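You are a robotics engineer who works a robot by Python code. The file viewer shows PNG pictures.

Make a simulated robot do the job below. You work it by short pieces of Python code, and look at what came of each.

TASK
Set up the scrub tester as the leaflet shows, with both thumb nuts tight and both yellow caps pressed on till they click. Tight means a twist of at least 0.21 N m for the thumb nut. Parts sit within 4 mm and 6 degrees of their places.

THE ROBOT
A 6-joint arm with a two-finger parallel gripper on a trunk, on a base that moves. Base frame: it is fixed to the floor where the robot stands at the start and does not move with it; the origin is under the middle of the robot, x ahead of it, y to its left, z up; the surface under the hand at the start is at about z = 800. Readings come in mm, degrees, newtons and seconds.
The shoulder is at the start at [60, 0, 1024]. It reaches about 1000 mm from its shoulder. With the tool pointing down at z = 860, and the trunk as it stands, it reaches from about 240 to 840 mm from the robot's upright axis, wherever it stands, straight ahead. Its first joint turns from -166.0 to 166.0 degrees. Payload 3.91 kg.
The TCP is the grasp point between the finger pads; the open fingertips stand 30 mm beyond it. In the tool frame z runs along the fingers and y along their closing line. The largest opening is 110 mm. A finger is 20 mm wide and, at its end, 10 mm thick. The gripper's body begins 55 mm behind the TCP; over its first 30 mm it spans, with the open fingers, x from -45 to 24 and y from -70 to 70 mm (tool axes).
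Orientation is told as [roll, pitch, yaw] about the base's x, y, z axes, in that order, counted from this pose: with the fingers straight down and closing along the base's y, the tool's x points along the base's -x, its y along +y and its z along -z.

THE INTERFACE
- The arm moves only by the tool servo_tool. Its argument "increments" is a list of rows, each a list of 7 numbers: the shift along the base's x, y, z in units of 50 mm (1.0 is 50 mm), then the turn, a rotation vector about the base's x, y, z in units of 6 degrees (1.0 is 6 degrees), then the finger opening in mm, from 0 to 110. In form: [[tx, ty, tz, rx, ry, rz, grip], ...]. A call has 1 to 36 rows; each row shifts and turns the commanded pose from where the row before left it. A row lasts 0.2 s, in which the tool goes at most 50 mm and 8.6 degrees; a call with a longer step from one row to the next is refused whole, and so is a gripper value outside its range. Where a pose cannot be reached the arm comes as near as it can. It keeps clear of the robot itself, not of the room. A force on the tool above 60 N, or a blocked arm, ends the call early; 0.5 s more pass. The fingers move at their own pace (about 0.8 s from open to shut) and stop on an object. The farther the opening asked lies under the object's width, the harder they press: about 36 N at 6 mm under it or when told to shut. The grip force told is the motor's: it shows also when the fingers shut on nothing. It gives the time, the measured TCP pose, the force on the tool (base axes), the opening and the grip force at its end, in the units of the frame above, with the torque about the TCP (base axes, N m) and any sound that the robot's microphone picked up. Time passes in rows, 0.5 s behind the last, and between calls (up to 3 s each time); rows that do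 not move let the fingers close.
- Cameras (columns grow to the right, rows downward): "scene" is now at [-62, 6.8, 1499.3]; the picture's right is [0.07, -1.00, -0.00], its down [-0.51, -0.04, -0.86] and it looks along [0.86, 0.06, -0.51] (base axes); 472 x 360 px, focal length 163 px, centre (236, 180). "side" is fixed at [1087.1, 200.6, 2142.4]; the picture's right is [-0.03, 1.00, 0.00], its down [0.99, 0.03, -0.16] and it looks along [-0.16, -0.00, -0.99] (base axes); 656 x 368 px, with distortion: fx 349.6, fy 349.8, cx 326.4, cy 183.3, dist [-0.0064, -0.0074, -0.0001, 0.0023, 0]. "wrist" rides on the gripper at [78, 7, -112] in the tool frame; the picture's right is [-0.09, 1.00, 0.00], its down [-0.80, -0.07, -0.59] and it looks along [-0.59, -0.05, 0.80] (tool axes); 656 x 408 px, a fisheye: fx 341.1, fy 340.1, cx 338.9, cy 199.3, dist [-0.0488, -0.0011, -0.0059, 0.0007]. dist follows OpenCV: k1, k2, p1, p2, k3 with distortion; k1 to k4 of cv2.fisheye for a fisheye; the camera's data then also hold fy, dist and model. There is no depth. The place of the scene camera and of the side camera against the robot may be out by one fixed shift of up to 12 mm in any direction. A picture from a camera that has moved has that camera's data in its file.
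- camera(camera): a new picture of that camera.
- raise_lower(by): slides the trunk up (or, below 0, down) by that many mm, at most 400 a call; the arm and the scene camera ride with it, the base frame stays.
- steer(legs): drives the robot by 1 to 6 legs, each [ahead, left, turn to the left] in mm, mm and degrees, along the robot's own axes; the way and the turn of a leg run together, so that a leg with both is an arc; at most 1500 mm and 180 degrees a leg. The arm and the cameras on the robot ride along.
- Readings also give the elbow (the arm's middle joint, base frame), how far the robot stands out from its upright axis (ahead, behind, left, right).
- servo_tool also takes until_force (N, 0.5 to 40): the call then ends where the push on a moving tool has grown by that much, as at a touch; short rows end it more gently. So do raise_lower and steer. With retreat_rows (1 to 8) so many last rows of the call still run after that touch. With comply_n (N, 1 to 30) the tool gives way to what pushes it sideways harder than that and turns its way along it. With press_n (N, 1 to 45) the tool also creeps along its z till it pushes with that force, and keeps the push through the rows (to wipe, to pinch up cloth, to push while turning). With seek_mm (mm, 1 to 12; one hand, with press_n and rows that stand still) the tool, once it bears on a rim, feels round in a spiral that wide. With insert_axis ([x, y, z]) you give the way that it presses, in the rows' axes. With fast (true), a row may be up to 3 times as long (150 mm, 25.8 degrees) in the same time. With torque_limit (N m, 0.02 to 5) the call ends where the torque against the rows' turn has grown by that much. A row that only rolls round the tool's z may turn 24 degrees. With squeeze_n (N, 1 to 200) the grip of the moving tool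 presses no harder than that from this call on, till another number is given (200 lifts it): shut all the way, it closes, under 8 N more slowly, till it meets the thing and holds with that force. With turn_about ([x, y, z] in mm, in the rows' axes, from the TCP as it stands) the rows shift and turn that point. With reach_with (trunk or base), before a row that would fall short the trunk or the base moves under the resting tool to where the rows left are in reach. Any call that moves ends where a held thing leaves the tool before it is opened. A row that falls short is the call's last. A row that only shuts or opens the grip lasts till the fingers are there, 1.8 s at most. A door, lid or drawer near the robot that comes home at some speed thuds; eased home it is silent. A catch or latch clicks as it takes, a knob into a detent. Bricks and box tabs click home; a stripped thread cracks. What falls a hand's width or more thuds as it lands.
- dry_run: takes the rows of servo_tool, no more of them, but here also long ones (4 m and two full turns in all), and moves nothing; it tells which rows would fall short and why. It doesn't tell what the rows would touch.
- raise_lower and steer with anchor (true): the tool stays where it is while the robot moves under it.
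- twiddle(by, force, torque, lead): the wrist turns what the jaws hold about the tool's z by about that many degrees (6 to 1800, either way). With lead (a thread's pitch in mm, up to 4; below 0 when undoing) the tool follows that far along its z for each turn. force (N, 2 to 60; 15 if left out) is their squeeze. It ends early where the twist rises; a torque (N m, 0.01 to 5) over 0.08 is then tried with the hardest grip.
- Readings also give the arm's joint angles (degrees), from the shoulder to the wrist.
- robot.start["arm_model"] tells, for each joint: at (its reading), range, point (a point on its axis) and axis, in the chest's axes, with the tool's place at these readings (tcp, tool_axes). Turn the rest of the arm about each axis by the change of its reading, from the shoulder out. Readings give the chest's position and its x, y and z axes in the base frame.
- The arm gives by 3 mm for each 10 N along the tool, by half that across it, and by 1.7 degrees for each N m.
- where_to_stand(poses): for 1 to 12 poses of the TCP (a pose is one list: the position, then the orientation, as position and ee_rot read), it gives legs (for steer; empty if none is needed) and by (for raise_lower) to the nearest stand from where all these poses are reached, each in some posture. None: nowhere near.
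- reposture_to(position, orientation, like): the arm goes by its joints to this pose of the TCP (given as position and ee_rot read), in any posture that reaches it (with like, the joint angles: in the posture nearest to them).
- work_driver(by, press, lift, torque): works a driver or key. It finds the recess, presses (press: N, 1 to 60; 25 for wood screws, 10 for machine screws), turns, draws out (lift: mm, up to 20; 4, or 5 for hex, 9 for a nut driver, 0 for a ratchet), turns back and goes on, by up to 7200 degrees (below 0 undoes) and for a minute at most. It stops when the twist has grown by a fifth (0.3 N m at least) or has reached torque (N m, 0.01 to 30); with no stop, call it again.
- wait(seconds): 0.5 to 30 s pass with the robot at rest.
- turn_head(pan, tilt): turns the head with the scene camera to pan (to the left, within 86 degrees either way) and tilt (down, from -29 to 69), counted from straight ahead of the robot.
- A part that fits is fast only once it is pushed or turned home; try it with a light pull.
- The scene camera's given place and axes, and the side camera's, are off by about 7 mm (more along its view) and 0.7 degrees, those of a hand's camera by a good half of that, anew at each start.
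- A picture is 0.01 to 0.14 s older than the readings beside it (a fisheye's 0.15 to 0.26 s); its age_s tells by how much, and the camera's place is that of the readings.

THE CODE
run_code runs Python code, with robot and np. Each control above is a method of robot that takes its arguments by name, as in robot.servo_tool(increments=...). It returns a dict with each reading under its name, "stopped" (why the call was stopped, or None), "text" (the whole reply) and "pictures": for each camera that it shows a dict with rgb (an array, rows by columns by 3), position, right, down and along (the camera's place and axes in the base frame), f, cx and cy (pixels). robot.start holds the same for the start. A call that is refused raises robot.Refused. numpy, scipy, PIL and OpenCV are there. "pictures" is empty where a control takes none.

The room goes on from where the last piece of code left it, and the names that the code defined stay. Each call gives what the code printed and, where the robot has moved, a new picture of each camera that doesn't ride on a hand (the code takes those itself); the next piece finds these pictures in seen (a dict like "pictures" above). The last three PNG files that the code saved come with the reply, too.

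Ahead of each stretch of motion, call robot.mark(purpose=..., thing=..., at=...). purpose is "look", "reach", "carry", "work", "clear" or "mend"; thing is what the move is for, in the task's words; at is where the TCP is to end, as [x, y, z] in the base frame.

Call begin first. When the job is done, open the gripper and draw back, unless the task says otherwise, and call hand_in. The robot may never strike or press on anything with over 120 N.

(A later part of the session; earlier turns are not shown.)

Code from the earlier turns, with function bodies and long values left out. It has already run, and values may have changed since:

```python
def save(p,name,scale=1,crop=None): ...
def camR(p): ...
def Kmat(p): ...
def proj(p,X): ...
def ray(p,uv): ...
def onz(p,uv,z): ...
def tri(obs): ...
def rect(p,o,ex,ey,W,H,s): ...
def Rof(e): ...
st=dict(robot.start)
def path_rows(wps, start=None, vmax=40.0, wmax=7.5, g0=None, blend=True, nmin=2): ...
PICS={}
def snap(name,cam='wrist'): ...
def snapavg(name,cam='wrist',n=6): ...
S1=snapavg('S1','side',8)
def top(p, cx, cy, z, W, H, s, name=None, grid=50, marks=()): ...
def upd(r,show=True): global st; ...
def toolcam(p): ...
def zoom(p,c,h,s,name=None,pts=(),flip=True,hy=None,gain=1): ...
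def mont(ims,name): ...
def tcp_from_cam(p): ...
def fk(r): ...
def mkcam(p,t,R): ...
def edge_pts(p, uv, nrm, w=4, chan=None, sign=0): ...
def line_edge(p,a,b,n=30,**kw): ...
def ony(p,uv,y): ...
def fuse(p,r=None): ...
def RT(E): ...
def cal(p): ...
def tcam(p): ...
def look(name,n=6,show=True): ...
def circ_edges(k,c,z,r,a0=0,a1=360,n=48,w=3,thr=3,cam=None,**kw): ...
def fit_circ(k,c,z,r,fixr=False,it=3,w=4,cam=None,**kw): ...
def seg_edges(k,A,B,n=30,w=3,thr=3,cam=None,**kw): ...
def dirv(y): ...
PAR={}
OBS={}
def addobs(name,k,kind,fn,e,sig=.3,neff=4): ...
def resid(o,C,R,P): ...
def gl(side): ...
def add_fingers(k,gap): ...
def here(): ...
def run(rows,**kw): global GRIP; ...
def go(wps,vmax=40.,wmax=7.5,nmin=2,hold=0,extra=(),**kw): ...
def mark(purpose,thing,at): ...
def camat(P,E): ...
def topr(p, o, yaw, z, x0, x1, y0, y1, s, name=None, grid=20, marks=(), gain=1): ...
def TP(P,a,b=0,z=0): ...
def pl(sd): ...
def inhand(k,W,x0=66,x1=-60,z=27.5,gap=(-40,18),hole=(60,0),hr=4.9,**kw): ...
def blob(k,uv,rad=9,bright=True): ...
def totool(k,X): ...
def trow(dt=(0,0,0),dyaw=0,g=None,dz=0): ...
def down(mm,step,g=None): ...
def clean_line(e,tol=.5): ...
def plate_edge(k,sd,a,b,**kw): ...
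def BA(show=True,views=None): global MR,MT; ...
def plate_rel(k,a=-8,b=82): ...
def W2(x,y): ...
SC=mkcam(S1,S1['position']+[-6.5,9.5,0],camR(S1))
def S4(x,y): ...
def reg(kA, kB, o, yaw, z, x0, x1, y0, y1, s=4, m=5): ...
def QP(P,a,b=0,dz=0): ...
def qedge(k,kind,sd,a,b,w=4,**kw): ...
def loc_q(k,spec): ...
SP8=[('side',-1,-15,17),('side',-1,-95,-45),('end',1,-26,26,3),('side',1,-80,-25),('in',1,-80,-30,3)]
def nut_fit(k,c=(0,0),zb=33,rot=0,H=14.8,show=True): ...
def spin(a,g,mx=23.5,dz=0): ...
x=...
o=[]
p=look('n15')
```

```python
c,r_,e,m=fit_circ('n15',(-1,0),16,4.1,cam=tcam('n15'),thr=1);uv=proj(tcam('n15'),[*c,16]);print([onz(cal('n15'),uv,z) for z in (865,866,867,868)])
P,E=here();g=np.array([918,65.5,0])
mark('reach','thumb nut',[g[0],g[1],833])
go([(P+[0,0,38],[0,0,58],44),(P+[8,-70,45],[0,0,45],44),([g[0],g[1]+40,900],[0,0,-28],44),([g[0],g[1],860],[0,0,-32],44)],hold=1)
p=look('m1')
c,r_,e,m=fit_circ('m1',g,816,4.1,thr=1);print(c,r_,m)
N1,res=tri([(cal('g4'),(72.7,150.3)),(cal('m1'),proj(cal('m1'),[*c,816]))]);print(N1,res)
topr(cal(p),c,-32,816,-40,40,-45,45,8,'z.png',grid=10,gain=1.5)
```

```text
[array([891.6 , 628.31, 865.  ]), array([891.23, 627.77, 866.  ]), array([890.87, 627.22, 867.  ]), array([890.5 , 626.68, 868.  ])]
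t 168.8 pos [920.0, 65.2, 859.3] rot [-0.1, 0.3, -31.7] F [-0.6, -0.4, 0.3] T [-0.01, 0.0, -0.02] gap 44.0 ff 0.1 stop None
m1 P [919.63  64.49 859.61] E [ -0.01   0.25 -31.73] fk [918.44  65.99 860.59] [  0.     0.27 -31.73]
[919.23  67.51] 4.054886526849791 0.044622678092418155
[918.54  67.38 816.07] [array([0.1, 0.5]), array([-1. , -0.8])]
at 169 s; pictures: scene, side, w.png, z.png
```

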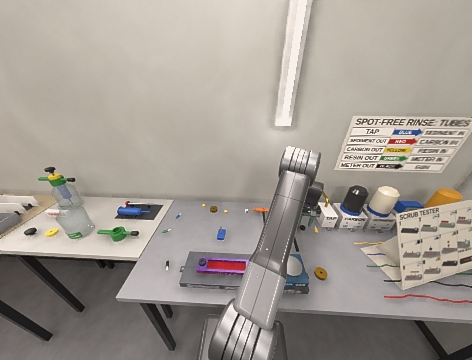

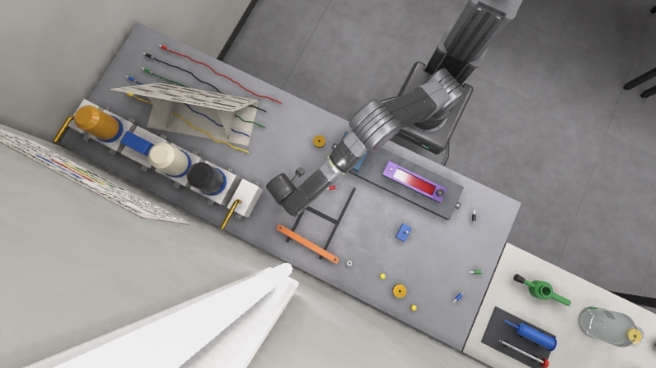

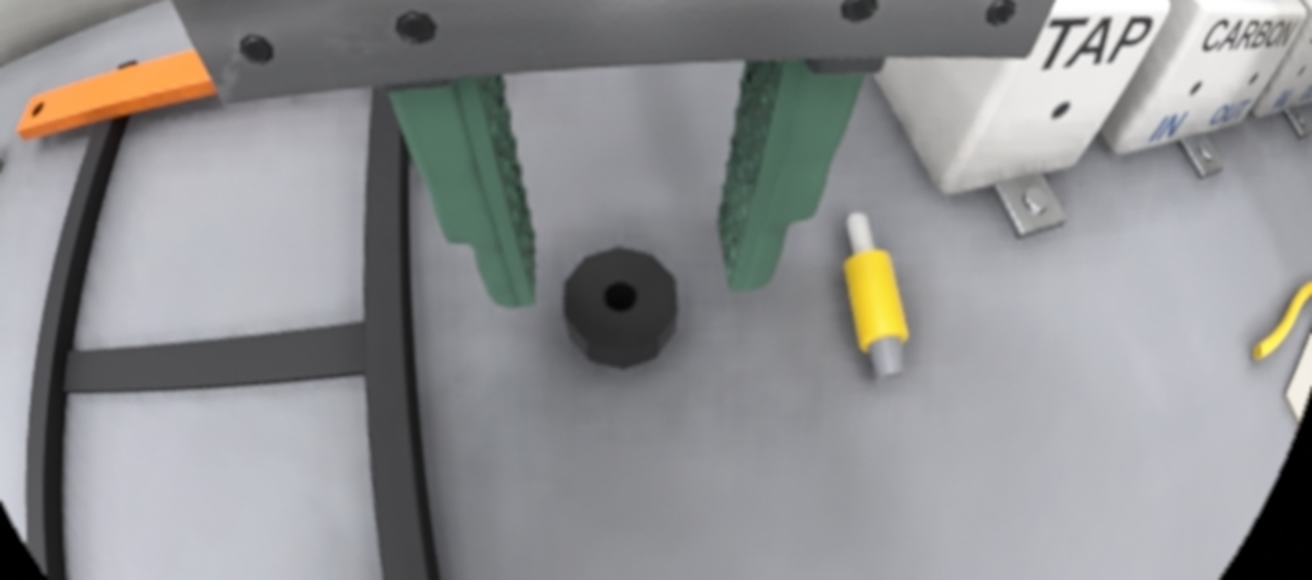

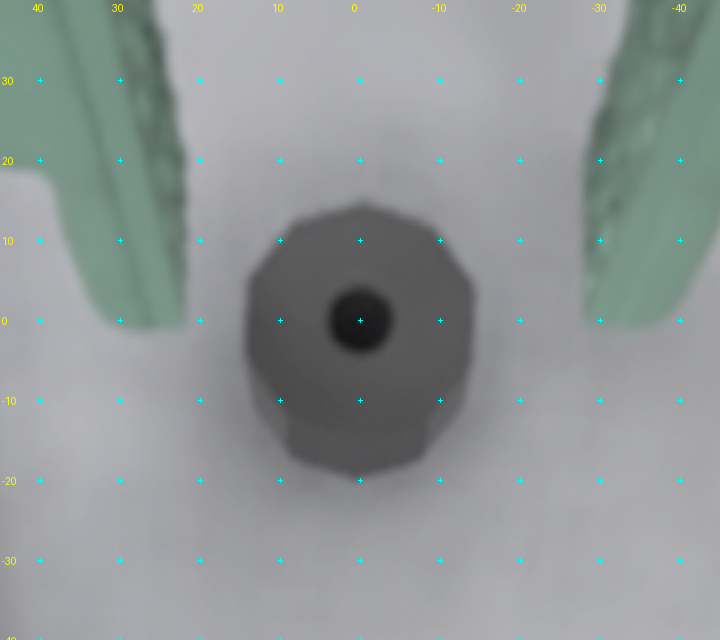

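```python
k='n15'
e=np.concatenate([qedge(k,'side',1,-65,-15),qedge(k,'side',-1,-65,-15),qedge(k,'in',1,-65,-24),qedge(k,'in',-1,-65,-24,2.5),qedge(k,'win',1,-17,17),plate_edge(k,1,135,240),plate_edge(k,-1,135,230)])
loc_q(k,[])
c,r_,e2,m=fit_circ(k,(-1,0),16,4.1,cam=tcam(k),thr=1);uv=proj(tcam(k),[*c,16]);print(r_,[onz(cal(k),uv,z)-TP(PAR,PAR['tL']) for z in (865,866,867,868,870)])
for kk,rot in [('n13',0),('n14',11),('n15',5)]: x=nut_fit(kk,c=(-2,0),rot=rot);print(PICS[kk]['Pb'][2]-x[2])
x=nut_fit('m1',c=(1,2.5),zb=58);print(PICS['m1']['P'][2]-x[2])
mont([zoom(PICS[k],(340,120),100,4,pts=e,gain=1.5),zoom(PICS[k],(340,175),20,10,gain=2.5),zoom(PICS['n14'],(343,175),20,10,gain=2.5)],'z.png')
C=snapavg('Cx','scene',8);zoom(C,(215,262),30,14,'z2.png',flip=False,hy=16)
```

```text
mount [ 2.48 -0.68  1.6   0.15 -0.56 -0.2 ] sd [0.29 0.21 0.45 0.06 0.09 0.07]
tx=805.38(0.24)  ty=444.15(0.24)  tyaw=65.13(0.08)
rms {('pl-1_-8', 'g5'): 0.64, ('qend1_-26', 'n13'): 0.68, ('qside1_-210', 'n14'): 0.94, ('qin1_-170', 'n14'): 0.77} med 0.2 pose corr max [1.13 0.93 1.53 0.05 0.04 0.3 ]
n15 [888.71 625.33 882.11] stud2 in tool [-0.59 -0.49 23.49] stud1 [198.77 -15.55  23.84]
4.054587856992995 [array([  1.15,   1.69, 865.  ]), array([  0.78,   1.14, 866.  ]), array([  0.42,   0.6 , 867.  ]), array([  0.05,   0.06, 868.  ]), array([ -0.68,  -1.03, 870.  ])]
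n13 nut x,y,zbot,rot [-1.56 -0.24 32.68 -0.26] 0.11370996072605305
853.5094976084812
n14 nut x,y,zbot,rot [-3.09  0.28 33.24 10.82] 0.14769379045593614
854.3117024648184
n15 nut x,y,zbot,rot [-3.22 -0.82 32.37 10.06] 0.15232772479704798
849.7422524069011
m1 nut x,y,zbot,rot [ 0.51  2.37 60.43  1.17] 0.14214283044069959
799.1782716859525
at 169 s; pictures: z.png, z2.png
```

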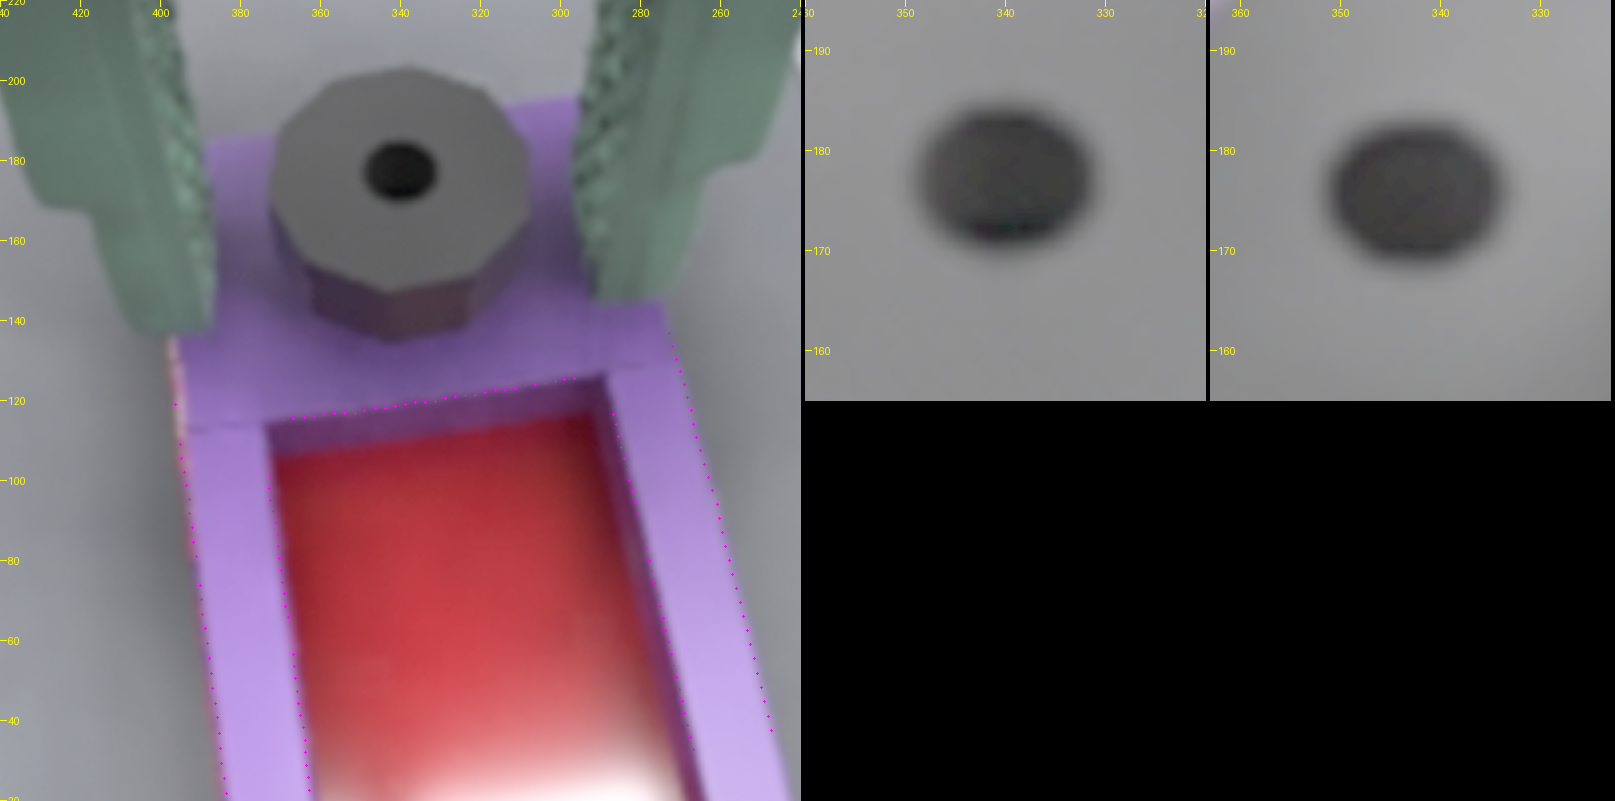

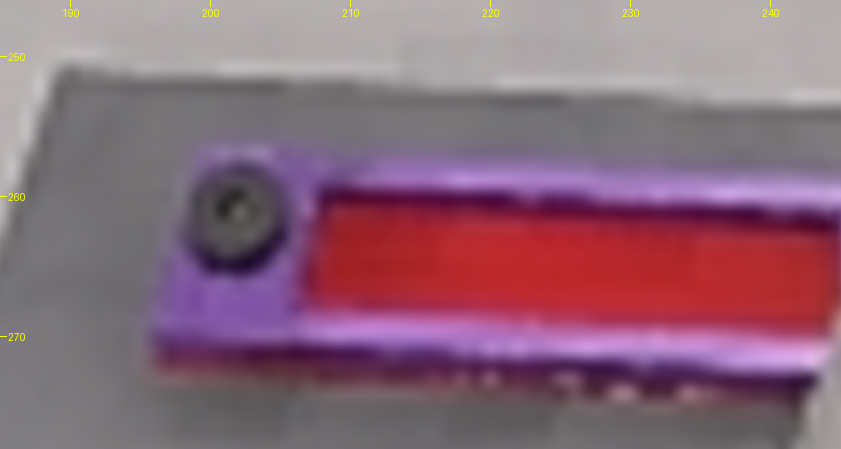

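```python
c,r_,e,m=fit_circ('m1',g,817.5,4.05,thr=1);print(c,r_)
go([([c[0],c[1],832.7],[0,0,-33],38)],vmax=10)
run([[0,0,0,0,0,0,0]],squeeze_n=30)
p=look('m2',show=False)
zt=p['P'][2]-817.5
cn,r_,e,m=fit_circ('m2',[0,0],zt,4.05,cam=tcam('m2'),thr=1);print('in hand',cn,zt,r_,m)
assert 26<st['finger_gap']<31
P,E=here();S1p=TP(PAR,0,0,PAR['tsz']);t=S1p+19*dirv(-40)[0]+[0,0,41]
mark('carry','thumb nut',S1p+[0,0,29])
go([(P+[0,0,45],[0,0,-33],0),([890,200,912],[0,0,-30],0),(t+[12,-40,10],[0,0,-25],0),(t,[0,0,-25],0)],vmax=36,hold=1)
p=look('m3')
zoom(p,(340,140),60,7,'z.png',pts=proj(cal(p),S1p),gain=1.3)
zoom(p,proj(cal(p),TP(PAR,200,0,858)),28,12,'z2.png',gain=1.6)
```

```text
[918.55  67.99] 4.0133802838218235
t 170.2 pos [915.3, 69.1, 832.4] rot [-0.2, 0.0, -33.0] F [-0.4, 0.0, 0.3] T [0.01, 0.01, -0.02] gap 38.8 ff 0.0 stop None
t 171.0 pos [915.5, 69.3, 832.5] rot [0.0, -0.3, -33.5] F [-0.6, 0.4, 0.1] T [-0.01, -0.02, -0.02] gap 27.5 ff 27.5 stop None
   > mean force: [-0.19, 0.04, -0.05]
m2 P [916.52  68.84 831.97] E [ -0.04  -0.3  -33.45] fk [916.72  70.25 833.35] [ -0.1   -0.33 -33.48]
in hand [-1.28 -0.05] 14.468075538526818 4.085846668963225 0.048128103941988076
t 175.0 pos [820.3, 430.9, 900.4] rot [0.0, -0.1, -25.0] F [0.7, 1.6, -0.2] T [-0.01, 0.01, -0.01] gap 27.4 ff 27.5 stop None
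m3 P [820.43 430.52 900.26] E [  0.01  -0.06 -25.02] fk [820.56 432.89 899.73] [  0.08  -0.11 -25.15]
at 175 s; pictures: scene, side, w.png, z.png, z2.png
```

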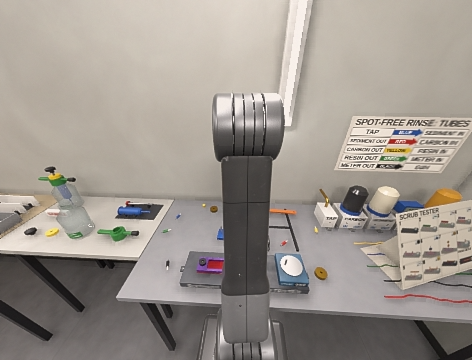

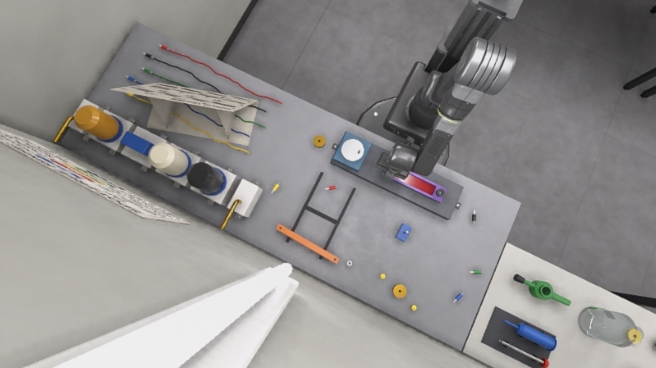

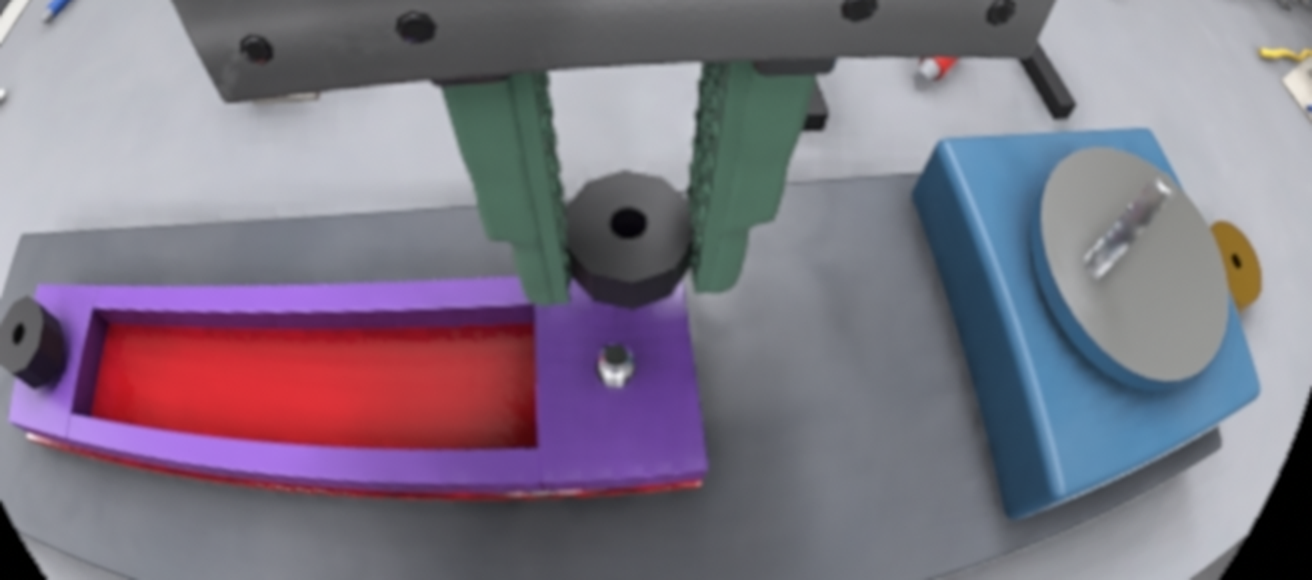

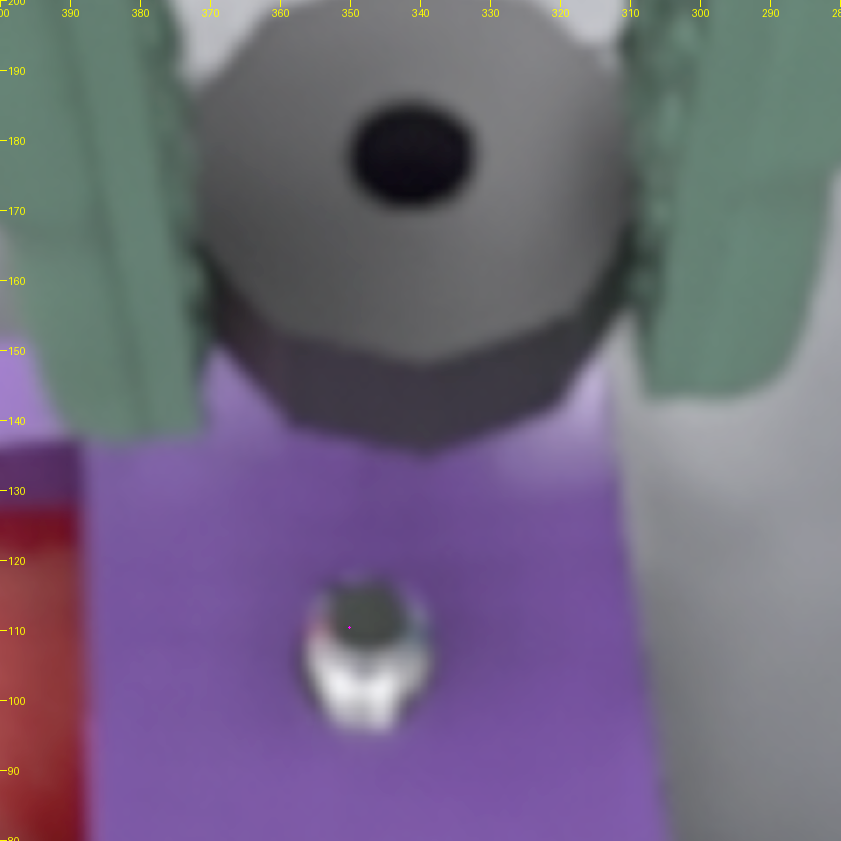

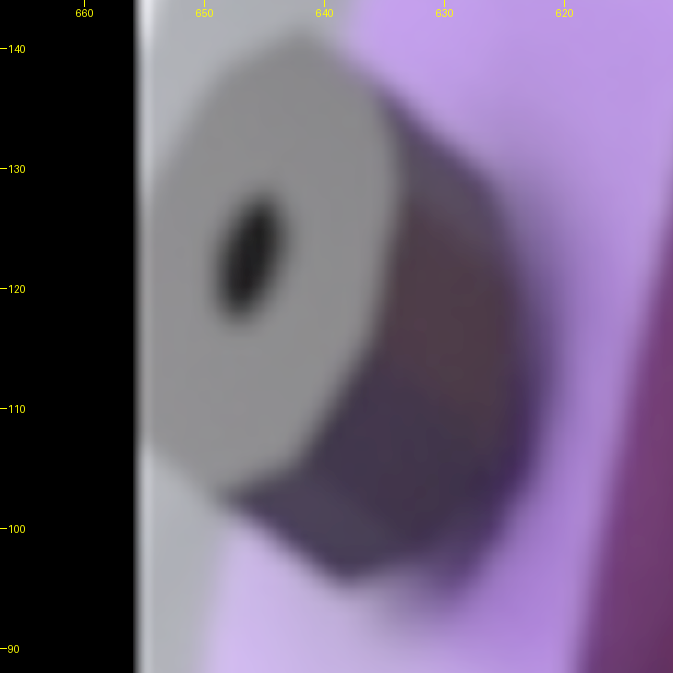

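```python
k='m3'
SPm=[('side',1,-217,10),('side',-1,-160,-30),('in',1,-175,-25),('end',-1,12,27),('win',-1,12,18),('win',1,-17,17)]
addobs('s1t',k,'pt',lambda P:TP(P,0,0,P['tsz']),(347.6,112.3),sig=.4)
loc_q(k,SPm)
print('nut2 top',[onz(cal(k),(646,122.5),z)-TP(PAR,PAR['tL']) for z in (865,866,867,868)])
c,r_,e,m=fit_circ('n1',[1009,624.5],816,4.1,thr=1)
print('on table',tri([(cal('n1'),proj(cal('n1'),[*c,816])),(cal('f1'),(600,196.7)),(cal('f3'),(609.7,217))]))
cn,r_,e,m=fit_circ(k,[-1,0],15,4.05,cam=tcam(k),thr=1);print(cn)
S1p=TP(PAR,0,0,PAR['tsz']);t=S1p-RT([0,0,-25])@np.r_[cn,0];t[2]=894
go([(t+[0,0,2],[0,0,-25],0),(t,[0,0,-25],0)],vmax=8,hold=1)
p=look('m4')
loc_q('m4',SPm)
```

```text
mount [ 2.63 -0.73  1.52  0.11 -0.57 -0.19] sd [0.29 0.18 0.43 0.05 0.09 0.06]
tx=805.34(0.22)  ty=443.91(0.21)  tyaw=65.16(0.07)
rms {('pl-1_-8', 'g5'): 0.64, ('qend1_-26', 'n13'): 0.68, ('qside1_-210', 'n14'): 0.94, ('qin1_-170', 'n14'): 0.77} med 0.2 pose corr max [1.06 0.85 1.52 0.05 0.04 0.3 ]
m3 [820.5  431.37 899.91] stud2 in tool [ 19.94 204.98  41.11] stud1 [19.09  4.88 40.88]
nut2 top [array([  2.33,   2.9 , 865.  ]), array([  1.35,   1.82, 866.  ]), array([  0.37,   0.74, 867.  ]), array([ -0.61,  -0.34, 868.  ])]
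on table (array([1007.68,  625.66,  817.73]), [array([-0.1,  0. ]), array([0. , 0.7]), array([-0. , -0.7])])
[-1.56 -0.06]
t 176.4 pos [804.0, 444.3, 895.5] rot [0.1, -0.1, -24.7] F [0.2, 0.3, 0.3] T [0.0, -0.02, 0.01] gap 27.4 ff 27.4 stop None
m4 P [804.63 444.48 894.63] E [  0.12  -0.07 -24.76] fk [805.31 445.1  893.88] [  0.07  -0.1  -24.75]
mount [ 2.62 -0.7   1.54  0.12 -0.57 -0.18] sd [0.28 0.18 0.42 0.04 0.09 0.06]
tx=805.34(0.21)  ty=443.94(0.20)  tyaw=65.16(0.07)
rms {('pl-1_-8', 'g5'): 0.63, ('qend1_-26', 'n13'): 0.68, ('qside1_-210', 'n14'): 0.96, ('qin1_-170', 'n14'): 0.78} med 0.2 pose corr max [1.07 0.91 1.52 0.06 0.04 0.3 ]
m4 [804.68 444.22 894.59] stud2 in tool [ -1.18 200.06  35.9 ] stud1 [-0.68 -0.02 35.63]
at 176 s; pictures: scene, side, w.png
```

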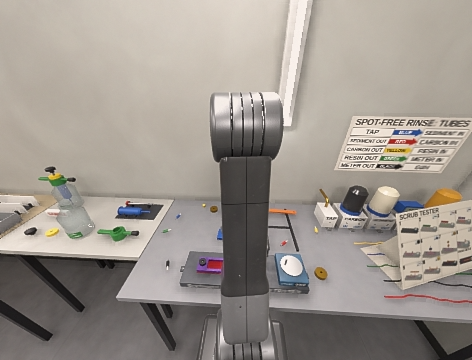

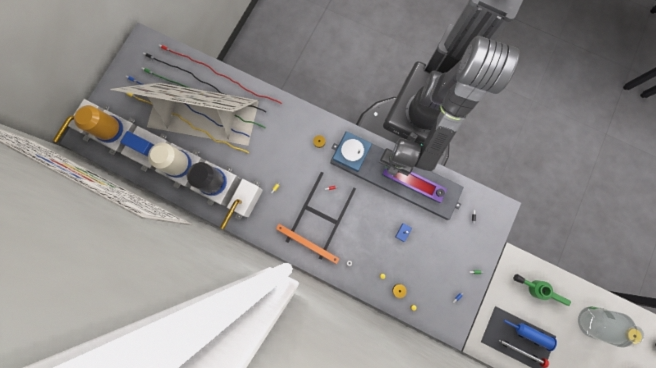

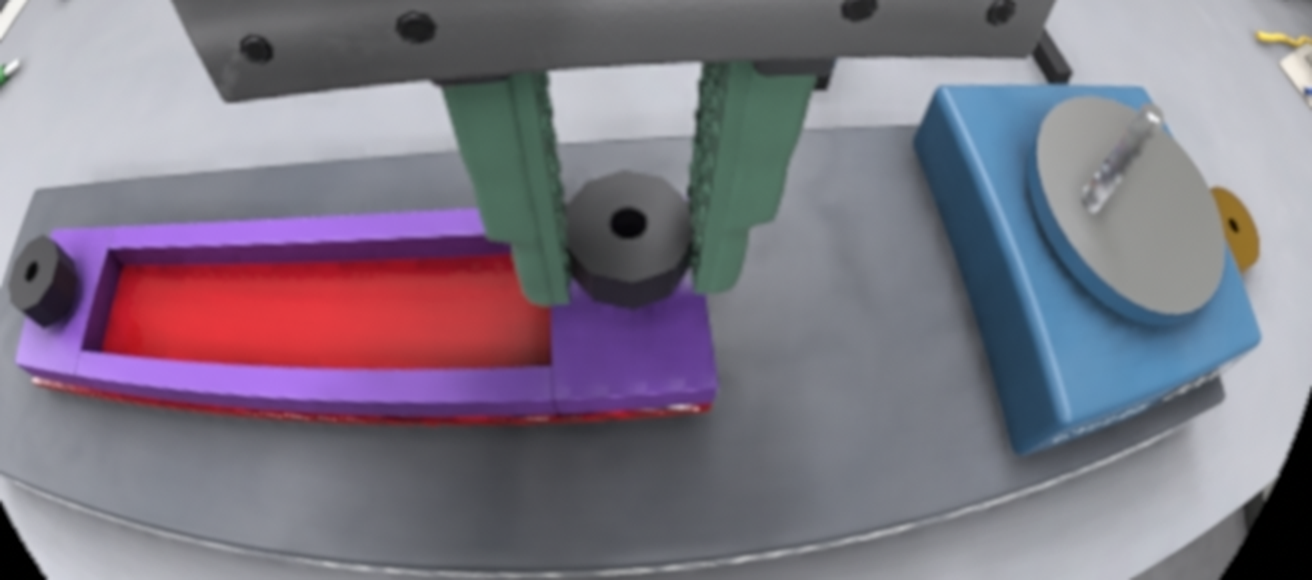

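```python
run([trow((.7,0,0),dz=-1.2)]+down(8,1),until_force=4)
if st['position'][2]>889.2:
    mark('work','thumb nut',S1p+[0,0,29])
    run([[0]*7]*3,press_n=8,seek_mm=2.5)
p=look('m5')
loc_q('m5',SPm);print(fit_circ('m5',[-1,0],15,4.05,cam=tcam('m5'),thr=1)[:2])
```

```text
t 178.5 pos [804.0, 445.3, 887.4] rot [0.2, -0.2, -24.7] F [1.9, -2.0, 1.0] T [0.03, -0.06, 0.05] gap 27.0 ff 26.5 stop stopped in row 8: the force on the tool changed by as much as was asked; the commanded pose now lies on the row's line, as far along as the tool got
   > stopped in row 8: the force on the tool changed by as much as was asked; the commanded pose now lies on the row's line, as far along as the tool got
m5 P [803.55 444.86 886.91] E [  0.18  -0.11 -24.71] fk [803.95 445.63 887.07] [  0.12  -0.09 -24.75]
mount [ 2.62 -0.68  1.53  0.13 -0.58 -0.18] sd [0.28 0.17 0.42 0.04 0.09 0.06]
tx=805.33(0.21)  ty=443.96(0.19)  tyaw=65.15(0.07)
rms {('pl-1_-8', 'g5'): 0.62, ('qend1_-26', 'n13'): 0.69, ('qside1_-210', 'n14'): 0.98, ('qside-1_-210', 'n14'): 0.6, ('qin1_-170', 'n14'): 0.79} med 0.2 pose corr max [1.09 0.94 1.52 0.06 0.04 0.3 ]
m5 [803.74 444.74 887.18] stud2 in tool [ -2.34 199.95  28.78] stud1 [-1.71 -0.12 28.24]
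(array([-1.66, -0.01]), np.float64(4.013548440647447))
at 179 s; pictures: scene, side, w.png
```

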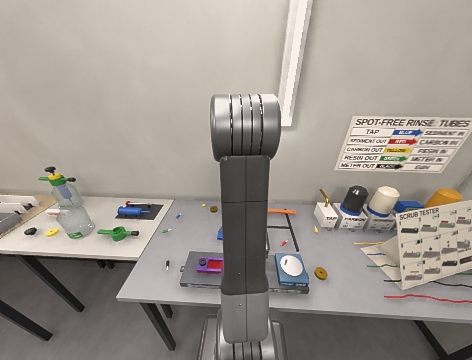

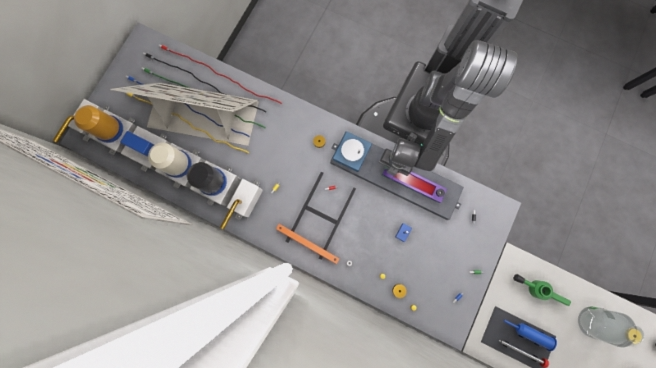

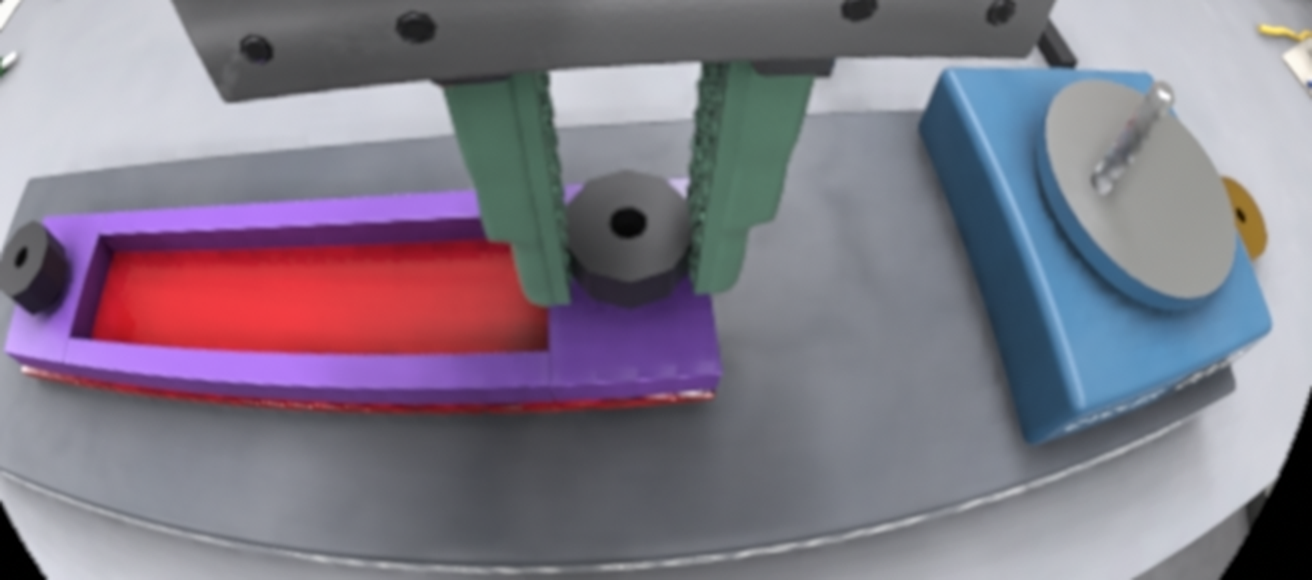

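```python
mark('work','thumb nut',S1p+[0,0,24])
run([trow((0,0,0),0,33),trow((-1.0,-.2,0),0,33,dz=.4),trow((-1.0,-.2,0),0,33,dz=.4)])
p=look('m6',show=False);loc_q('m6',SPm)
off=totool('m6',S1p)[:2]
if np.linalg.norm(off)<1.6:
    r=upd(robot.twiddle(by=1800,force=15,torque=0.32,lead=1.25));print(st['joint angles'])
    p=look('m7')
```

```text
t 179.8 pos [804.4, 444.7, 889.4] rot [-0.3, -0.1, -24.7] F [-0.3, -0.2, -0.2] T [-0.01, 0.0, -0.01] gap 32.8 ff 0.1 stop None
m6 P [805.74 444.36 888.93] E [ -0.32  -0.13 -24.67] fk [805.67 445.82 888.33] [ -0.37  -0.06 -24.66]
mount [ 2.65 -0.7   1.58  0.14 -0.58 -0.2 ] sd [0.28 0.17 0.41 0.04 0.09 0.06]
tx=805.39(0.21)  ty=443.92(0.19)  tyaw=65.17(0.07)
rms {('pl-1_-8', 'g5'): 0.63, ('qend1_-26', 'n13'): 0.69, ('qside1_-210', 'n14'): 0.99, ('qside-1_-210', 'n14'): 0.61, ('qin1_-170', 'n14'): 0.8} med 0.2 pose corr max [1.05 0.9  1.54 0.07 0.04 0.3 ]
m6 [804.78 444.75 888.01] stud2 in tool [ -1.65 199.76  27.8 ] stud1 [-0.85 -0.32 29.07]
t 245.3 pos [807.0, 444.1, 883.3] rot [0.0, 0.9, -3.1] F [0.5, 0.0, -0.1] T [0.03, 0.02, -0.02] gap 42.6 ff 0.1 stop the twist at the wrist rose to the torque asked for
   > mean force: [0.24, -0.42, 0.41]
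   > fingers rolled: 1455.0
   > strokes: 11
   > stopped: the twist at the wrist rose to the torque asked for
[-8.4, 26.8, 0.0, 125.9, -0.4, 28.1, -14.1]
m7 P [806.46 443.53 883.26] E [ 0.01  0.89 -3.05] fk [805.45 445.41 882.74] [-0.03  0.82 -3.03]
at 245 s; pictures: scene, side, w.png
```

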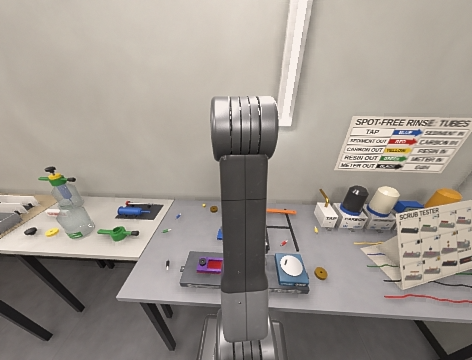

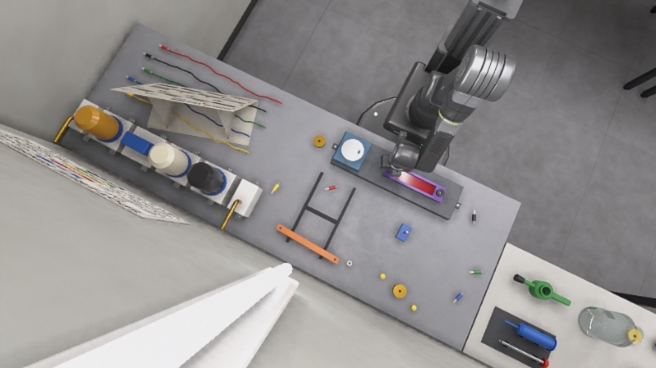

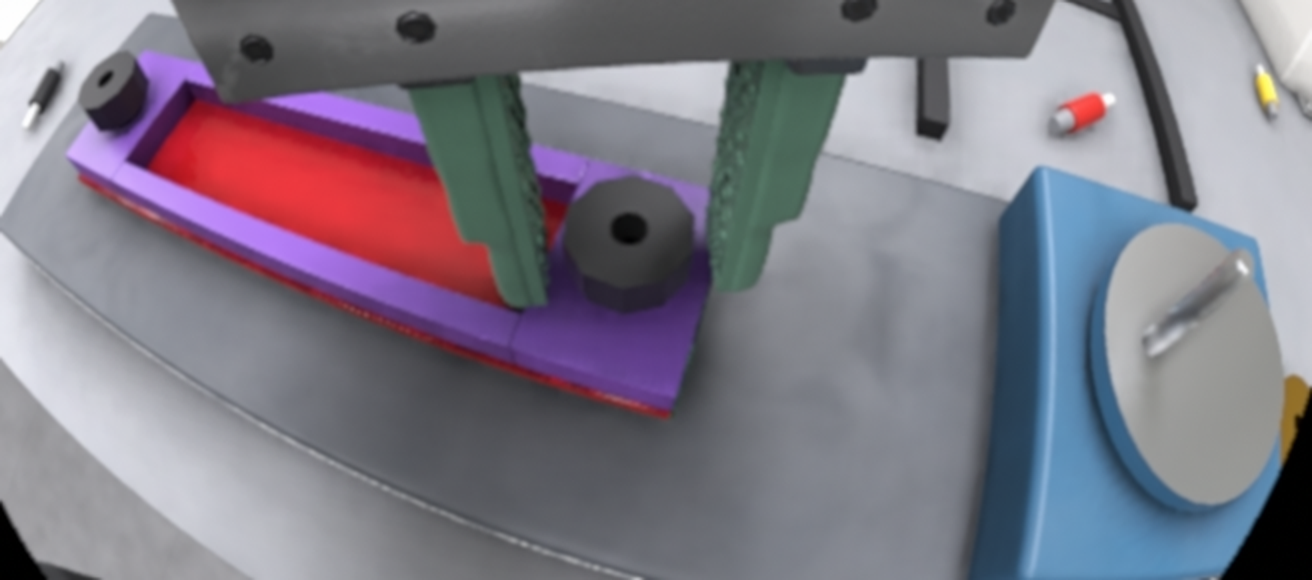

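```python
mont([zoom(PICS[k],proj(cal(k),[1038,498,845]),h,s,gain=1.2) for k,h,s in [('n15',55,5),('n8',55,5),('f4',45,6)]],'z.png')
mont([zoom(PICS[k],proj(cal(k),[752,322,895]),34,8,gain=1.0) for k in ['m3','m7','g0']],'z2.png')
mont([topr(cal(k),[1090,135],62,816,-150,150,-40,40,3.4) for k in ('m1','m2','g4','r1','r3')]+[topr(SC,[1090,135],62,816,-150,150,-40,40,3.4)],'z3.png')
```

```text
at 245 s; pictures: z.png, z2.png, z3.png
```

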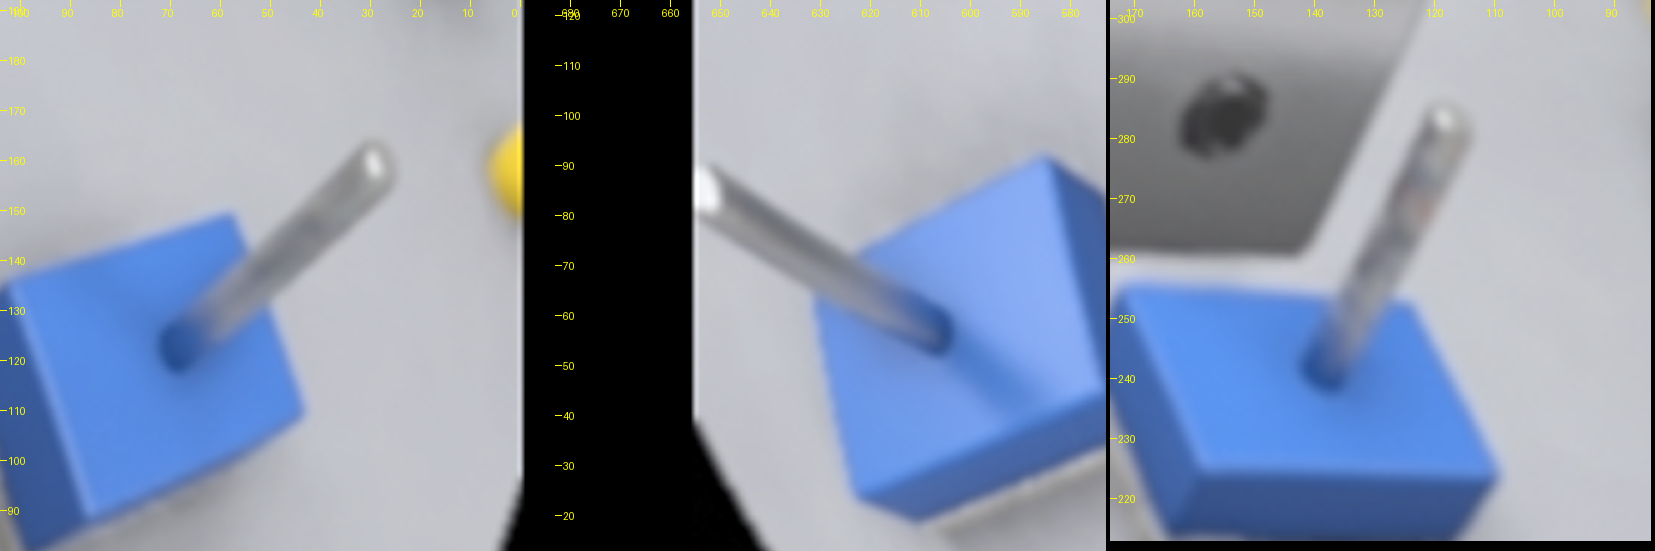

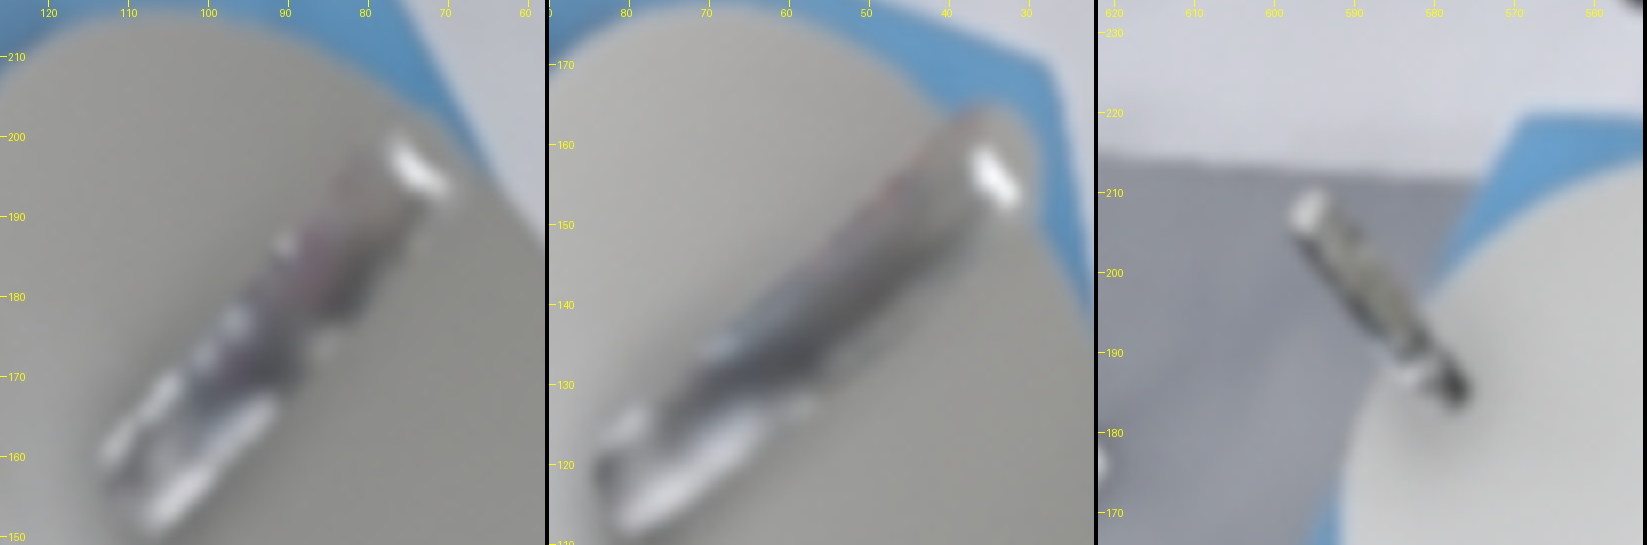

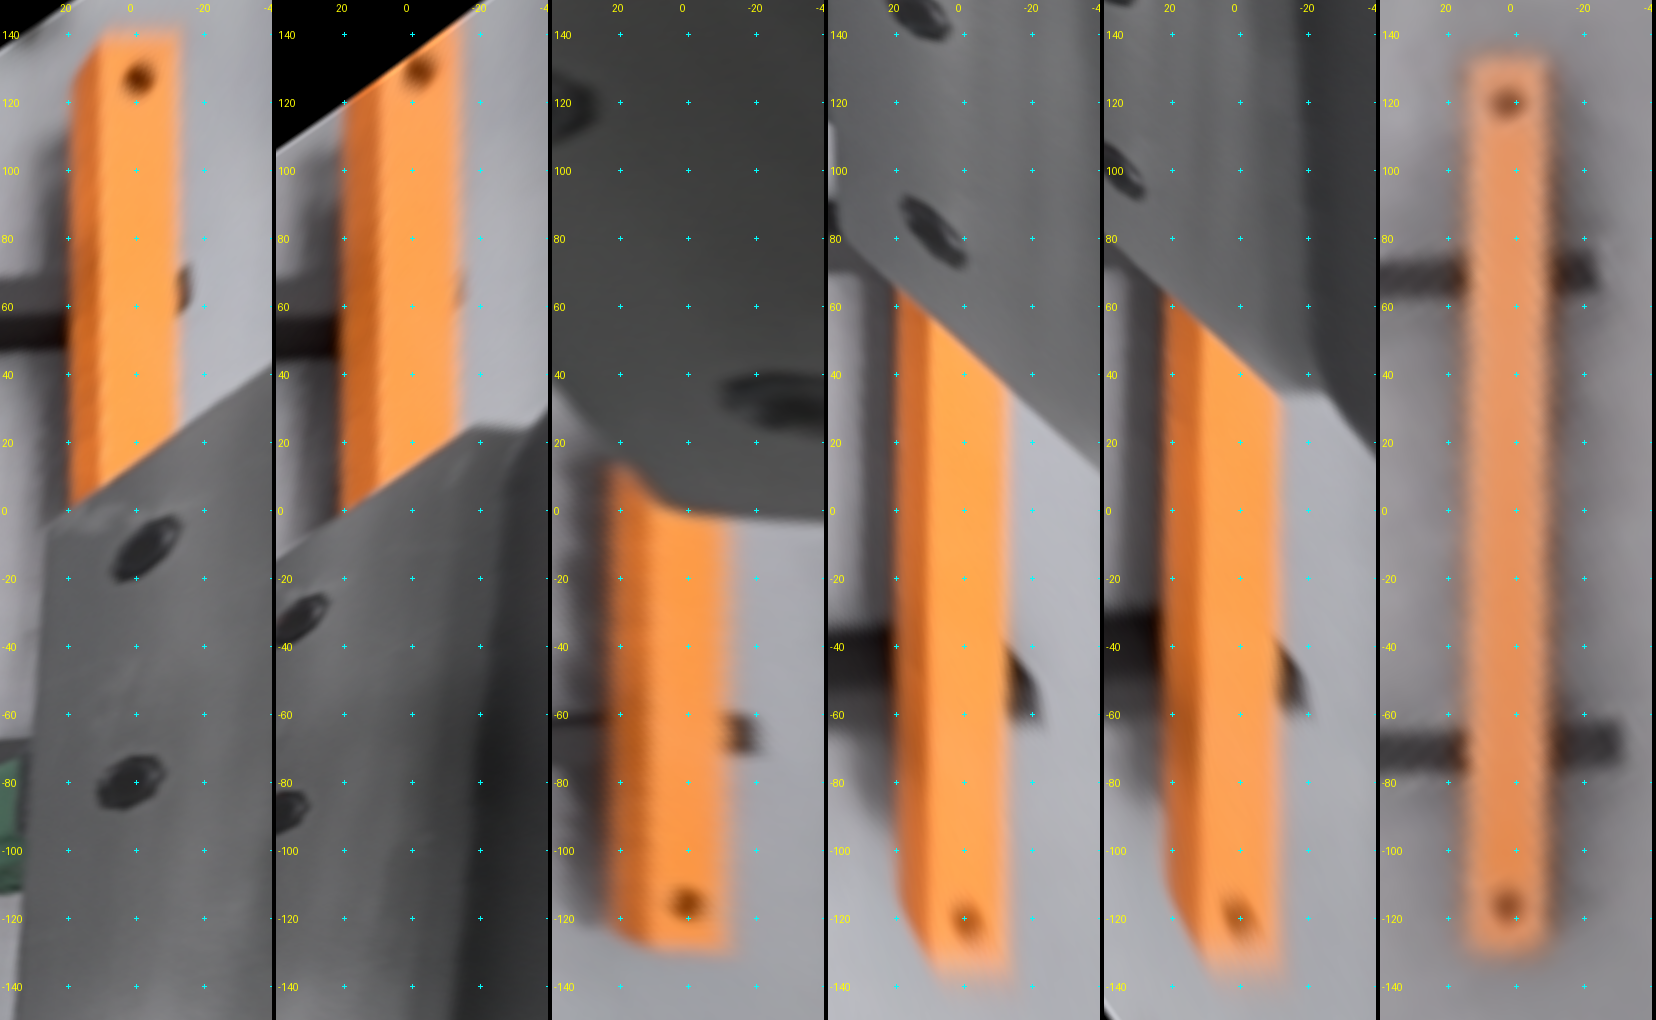

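```python
def addpt(name,obs,sig=.5):
    X,res=tri([(cal(k),uv) for k,uv in obs]) if name+'x' not in PAR else (GP(name),None)
    print(name,X,res);PAR.update({name+'x':X[0],name+'y':X[1],name+'z':X[2]})
    for k,uv in obs: addobs(name,k,'pt',lambda P:(P[name+'x'],P[name+'y'],P[name+'z']),uv,sig=sig)
def GP(n): return np.array([PAR[n+'x'],PAR[n+'y'],PAR[n+'z']])
def dark(k,X,rad=6):
    return blob(k,proj(cal(k),X),rad,bright=False)
d,n=dirv(62);Lc=np.array([1090,135,816])
addpt('La',[(k,dark(k,Lc+a*d,5)) for k,a in [('g4',-116),('r1',-121),('r3',-120)]])
PAR.update(Lbx=1147,Lby=243)
for k,a in [('m1',127),('m2',129)]: addobs('Lb',k,'pt',lambda P:(P['Lbx'],P['Lby'],P['Laz']),dark(k,Lc+a*d,5),sig=.5)
addpt('Ct',[('m3',(73.8,195.9)),('m7',(34.5,156)),('g0',(595.8,207.6)),('m5',blob('m5',W2(1163,92),6)),('m4',blob('m4',W2(1155,115),6))],sig=.6)
addpt('Cb',[('m3',(108.5,157)),('m7',(79,119)),('g0',(578.5,185.3))],sig=1.5)
addpt('Bt',[('n15',(29.2,159.3)),('f4',(118.6,283.3)),('n8',(653,85.3)),('f1',W2(82,445))],sig=1)
addpt('Bb',[('n15',(68.5,122.3)),('f4',(138.4,241.5)),('n8',(607,56.5)),('f1',W2(222,512))],sig=1)
addpt('Ba',[('n15',(57.5,149.8)),('f4',(123.5,252.5)),('n8',(622.5,23.5))],sig=1)
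addpt('Bc',[('n15',(43,109.7)),('f4',(109,224)),('n8',(631.5,63.5))],sig=1)
addpt('Bd',[('n15',(86.3,88.3)),('f4',(159,225)),('n8',(585,92))],sig=1)
BA(['L','C','B','t','q'])
d,n=dirv(PAR['tyaw']);v=GP('Ct')-TP(PAR,0);print('crank pin',v@d,v@n,'link',np.hypot(PAR['Lbx']-PAR['Lax'],PAR['Lby']-PAR['Lay']))
print(np.linalg.norm(GP('Ba')-GP('Bc')),np.linalg.norm(GP('Bd')-GP('Bc')),np.degrees(np.arctan2(*(GP('Bc')-GP('Bd'))[[1,0]])))
PICS['S1']=S1
a,b=[onz(SC,blob('S1',S4(*u),2.6,False),819) for u in [(161,592),(380,718)]];print('side link',np.linalg.norm(a-b))
a,b=[onz(SC,blob('S1',S4(*u),2.6,False),812) for u in [(616,708),(816,801)]];print('side frame',np.linalg.norm(a-b))
```

```text
La [1031.05   37.43  825.44] [array([-0.3,  0.5]), array([-0.3, -0.7]), array([ 0.3, -0. ])]
Ct [748.43 322.29 910.51] [array([-0.6, -0.1]), array([-0.8, -1.5]), array([ 0. , -0.6]), array([0. , 1.5]), array([1.8, 0.8])]
Cb [749.35 321.81 872.79] [array([0.1, 0.4]), array([ 0.3, -1.4]), array([-0. ,  0.4])]
Bt [1036.88  499.51  872.31] [array([-1.2, -0.5]), array([ 0.3, -1.1]), array([-0.2, -0.9]), array([1.2, 2.6])]
Bb [1038.2   498.78  822.12] [array([-0.6, -0. ]), array([ 1. , -1.4]), array([ 1.2, -0.2]), array([0.9, 1.7])]
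Ba [1071.88  501.33  821.21] [array([-0.4, -0.4]), array([ 1.3, -0.4]), array([ 1.3, -0.2])]
Bc [1057.04  469.42  819.37] [array([-0.1,  0.7]), array([ 0.8, -0.8]), array([0.9, 0.4])]
Bd [1002.86  497.15  821.29] [array([-0.4,  0.3]), array([ 0.6, -0.3]), array([ 0.3, -0. ])]
mount [ 2.56 -0.71  1.5   0.12 -0.54 -0.2 ] sd [0.27 0.16 0.41 0.04 0.08 0.05]
tx=805.41(0.20)  ty=443.91(0.19)  tyaw=65.15(0.07)  tL=200.08(0.26)  tsz=858.98(0.48)  tpz=828.95(0.43)  tw=69.62(0.19)  qx=890.55(0.15)  qy=625.45(0.13)  qyaw=64.93(0.06)  qz=849.27(0.36)  qw=29.01(0.04)  qe=20.03(0.12)  qi=19.92(0.05)  qj=20.09(0.09)  Lax=1031.06(0.75)  Lay=37.13(1.57)  Laz=825.19(0.93)  Lbx=1131.79(2.33)  Lby=238.74(1.14)  Ctx=748.35(0.33)  Cty=322.22(0.67)  Ctz=910.38(0.58)  Cbx=749.08(0.66)  Cby=321.68(1.33)  Cbz=872.87(1.33)  Btx=1036.81(0.52)  Bty=499.43(0.47)  Btz=872.16(0.60)  Bbx=1038.00(0.52)  Bby=498.78(0.48)  Bbz=821.89(0.72)  Bax=1071.84(1.09)  Bay=501.24(0.74)  Baz=820.80(1.11)  Bcx=1057.17(1.04)  Bcy=469.14(0.79)  Bcz=818.89(1.10)  Bdx=1002.87(0.74)  Bdy=496.94(0.63)  Bdz=820.90(0.97)
rms {('pl-1_-8', 'g5'): 0.65, ('qend1_-26', 'n13'): 0.68, ('qside1_-210', 'n14'): 0.98, ('qin1_-170', 'n14'): 0.79, ('Ct', 'm4'): 0.69, ('Bt', 'n15'): 0.76, ('Bt', 'n8'): 0.6} med 0.2 pose corr max [1.   0.9  1.56 0.07 0.06 0.3 ]
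crank pin -134.41083512917345 0.6494209455927892 link 225.37209016625454
35.347729864453 61.031870534847634 -27.112410899089152
side link 236.02601588332436
side frame 200.0533459723139
at 245 s; pictures: none, as the robot has not moved
```

```python
for key in [k for k in OBS if k[0] in ('La','Lb')]: del OBS[key]
for k in ['Lax','Lay','Laz','Lbx','Lby']: del PAR[k]
P,E=here();g=np.array([1037.5,499,0])
mark('reach','blue sled',[g[0],g[1],844])
go([(P+[0,0,38],[0,0,-4],46),([930,470,935],[0,0,-18],54),([g[0]-8,g[1]+1,915],[0,0,-27],54),([g[0],g[1],866],[0,0,-27],54)],hold=1)
p=look('b1')
topr(cal(p),g,-27,821.7,-45,45,-45,45,8,'z.png',grid=10)
```

```text
t 248.3 pos [1038.4, 500.8, 866.0] rot [0.2, -0.1, -26.6] F [-0.7, -0.2, -0.3] T [0.01, -0.02, -0.01] gap 53.7 ff 0.0 stop None
b1 P [1038.83  500.23  865.39] E [  0.17  -0.05 -26.65] fk [1037.69  500.72  865.45] [  0.08  -0.14 -26.55]
at 248 s; pictures: scene, side, w.png, z.png
```

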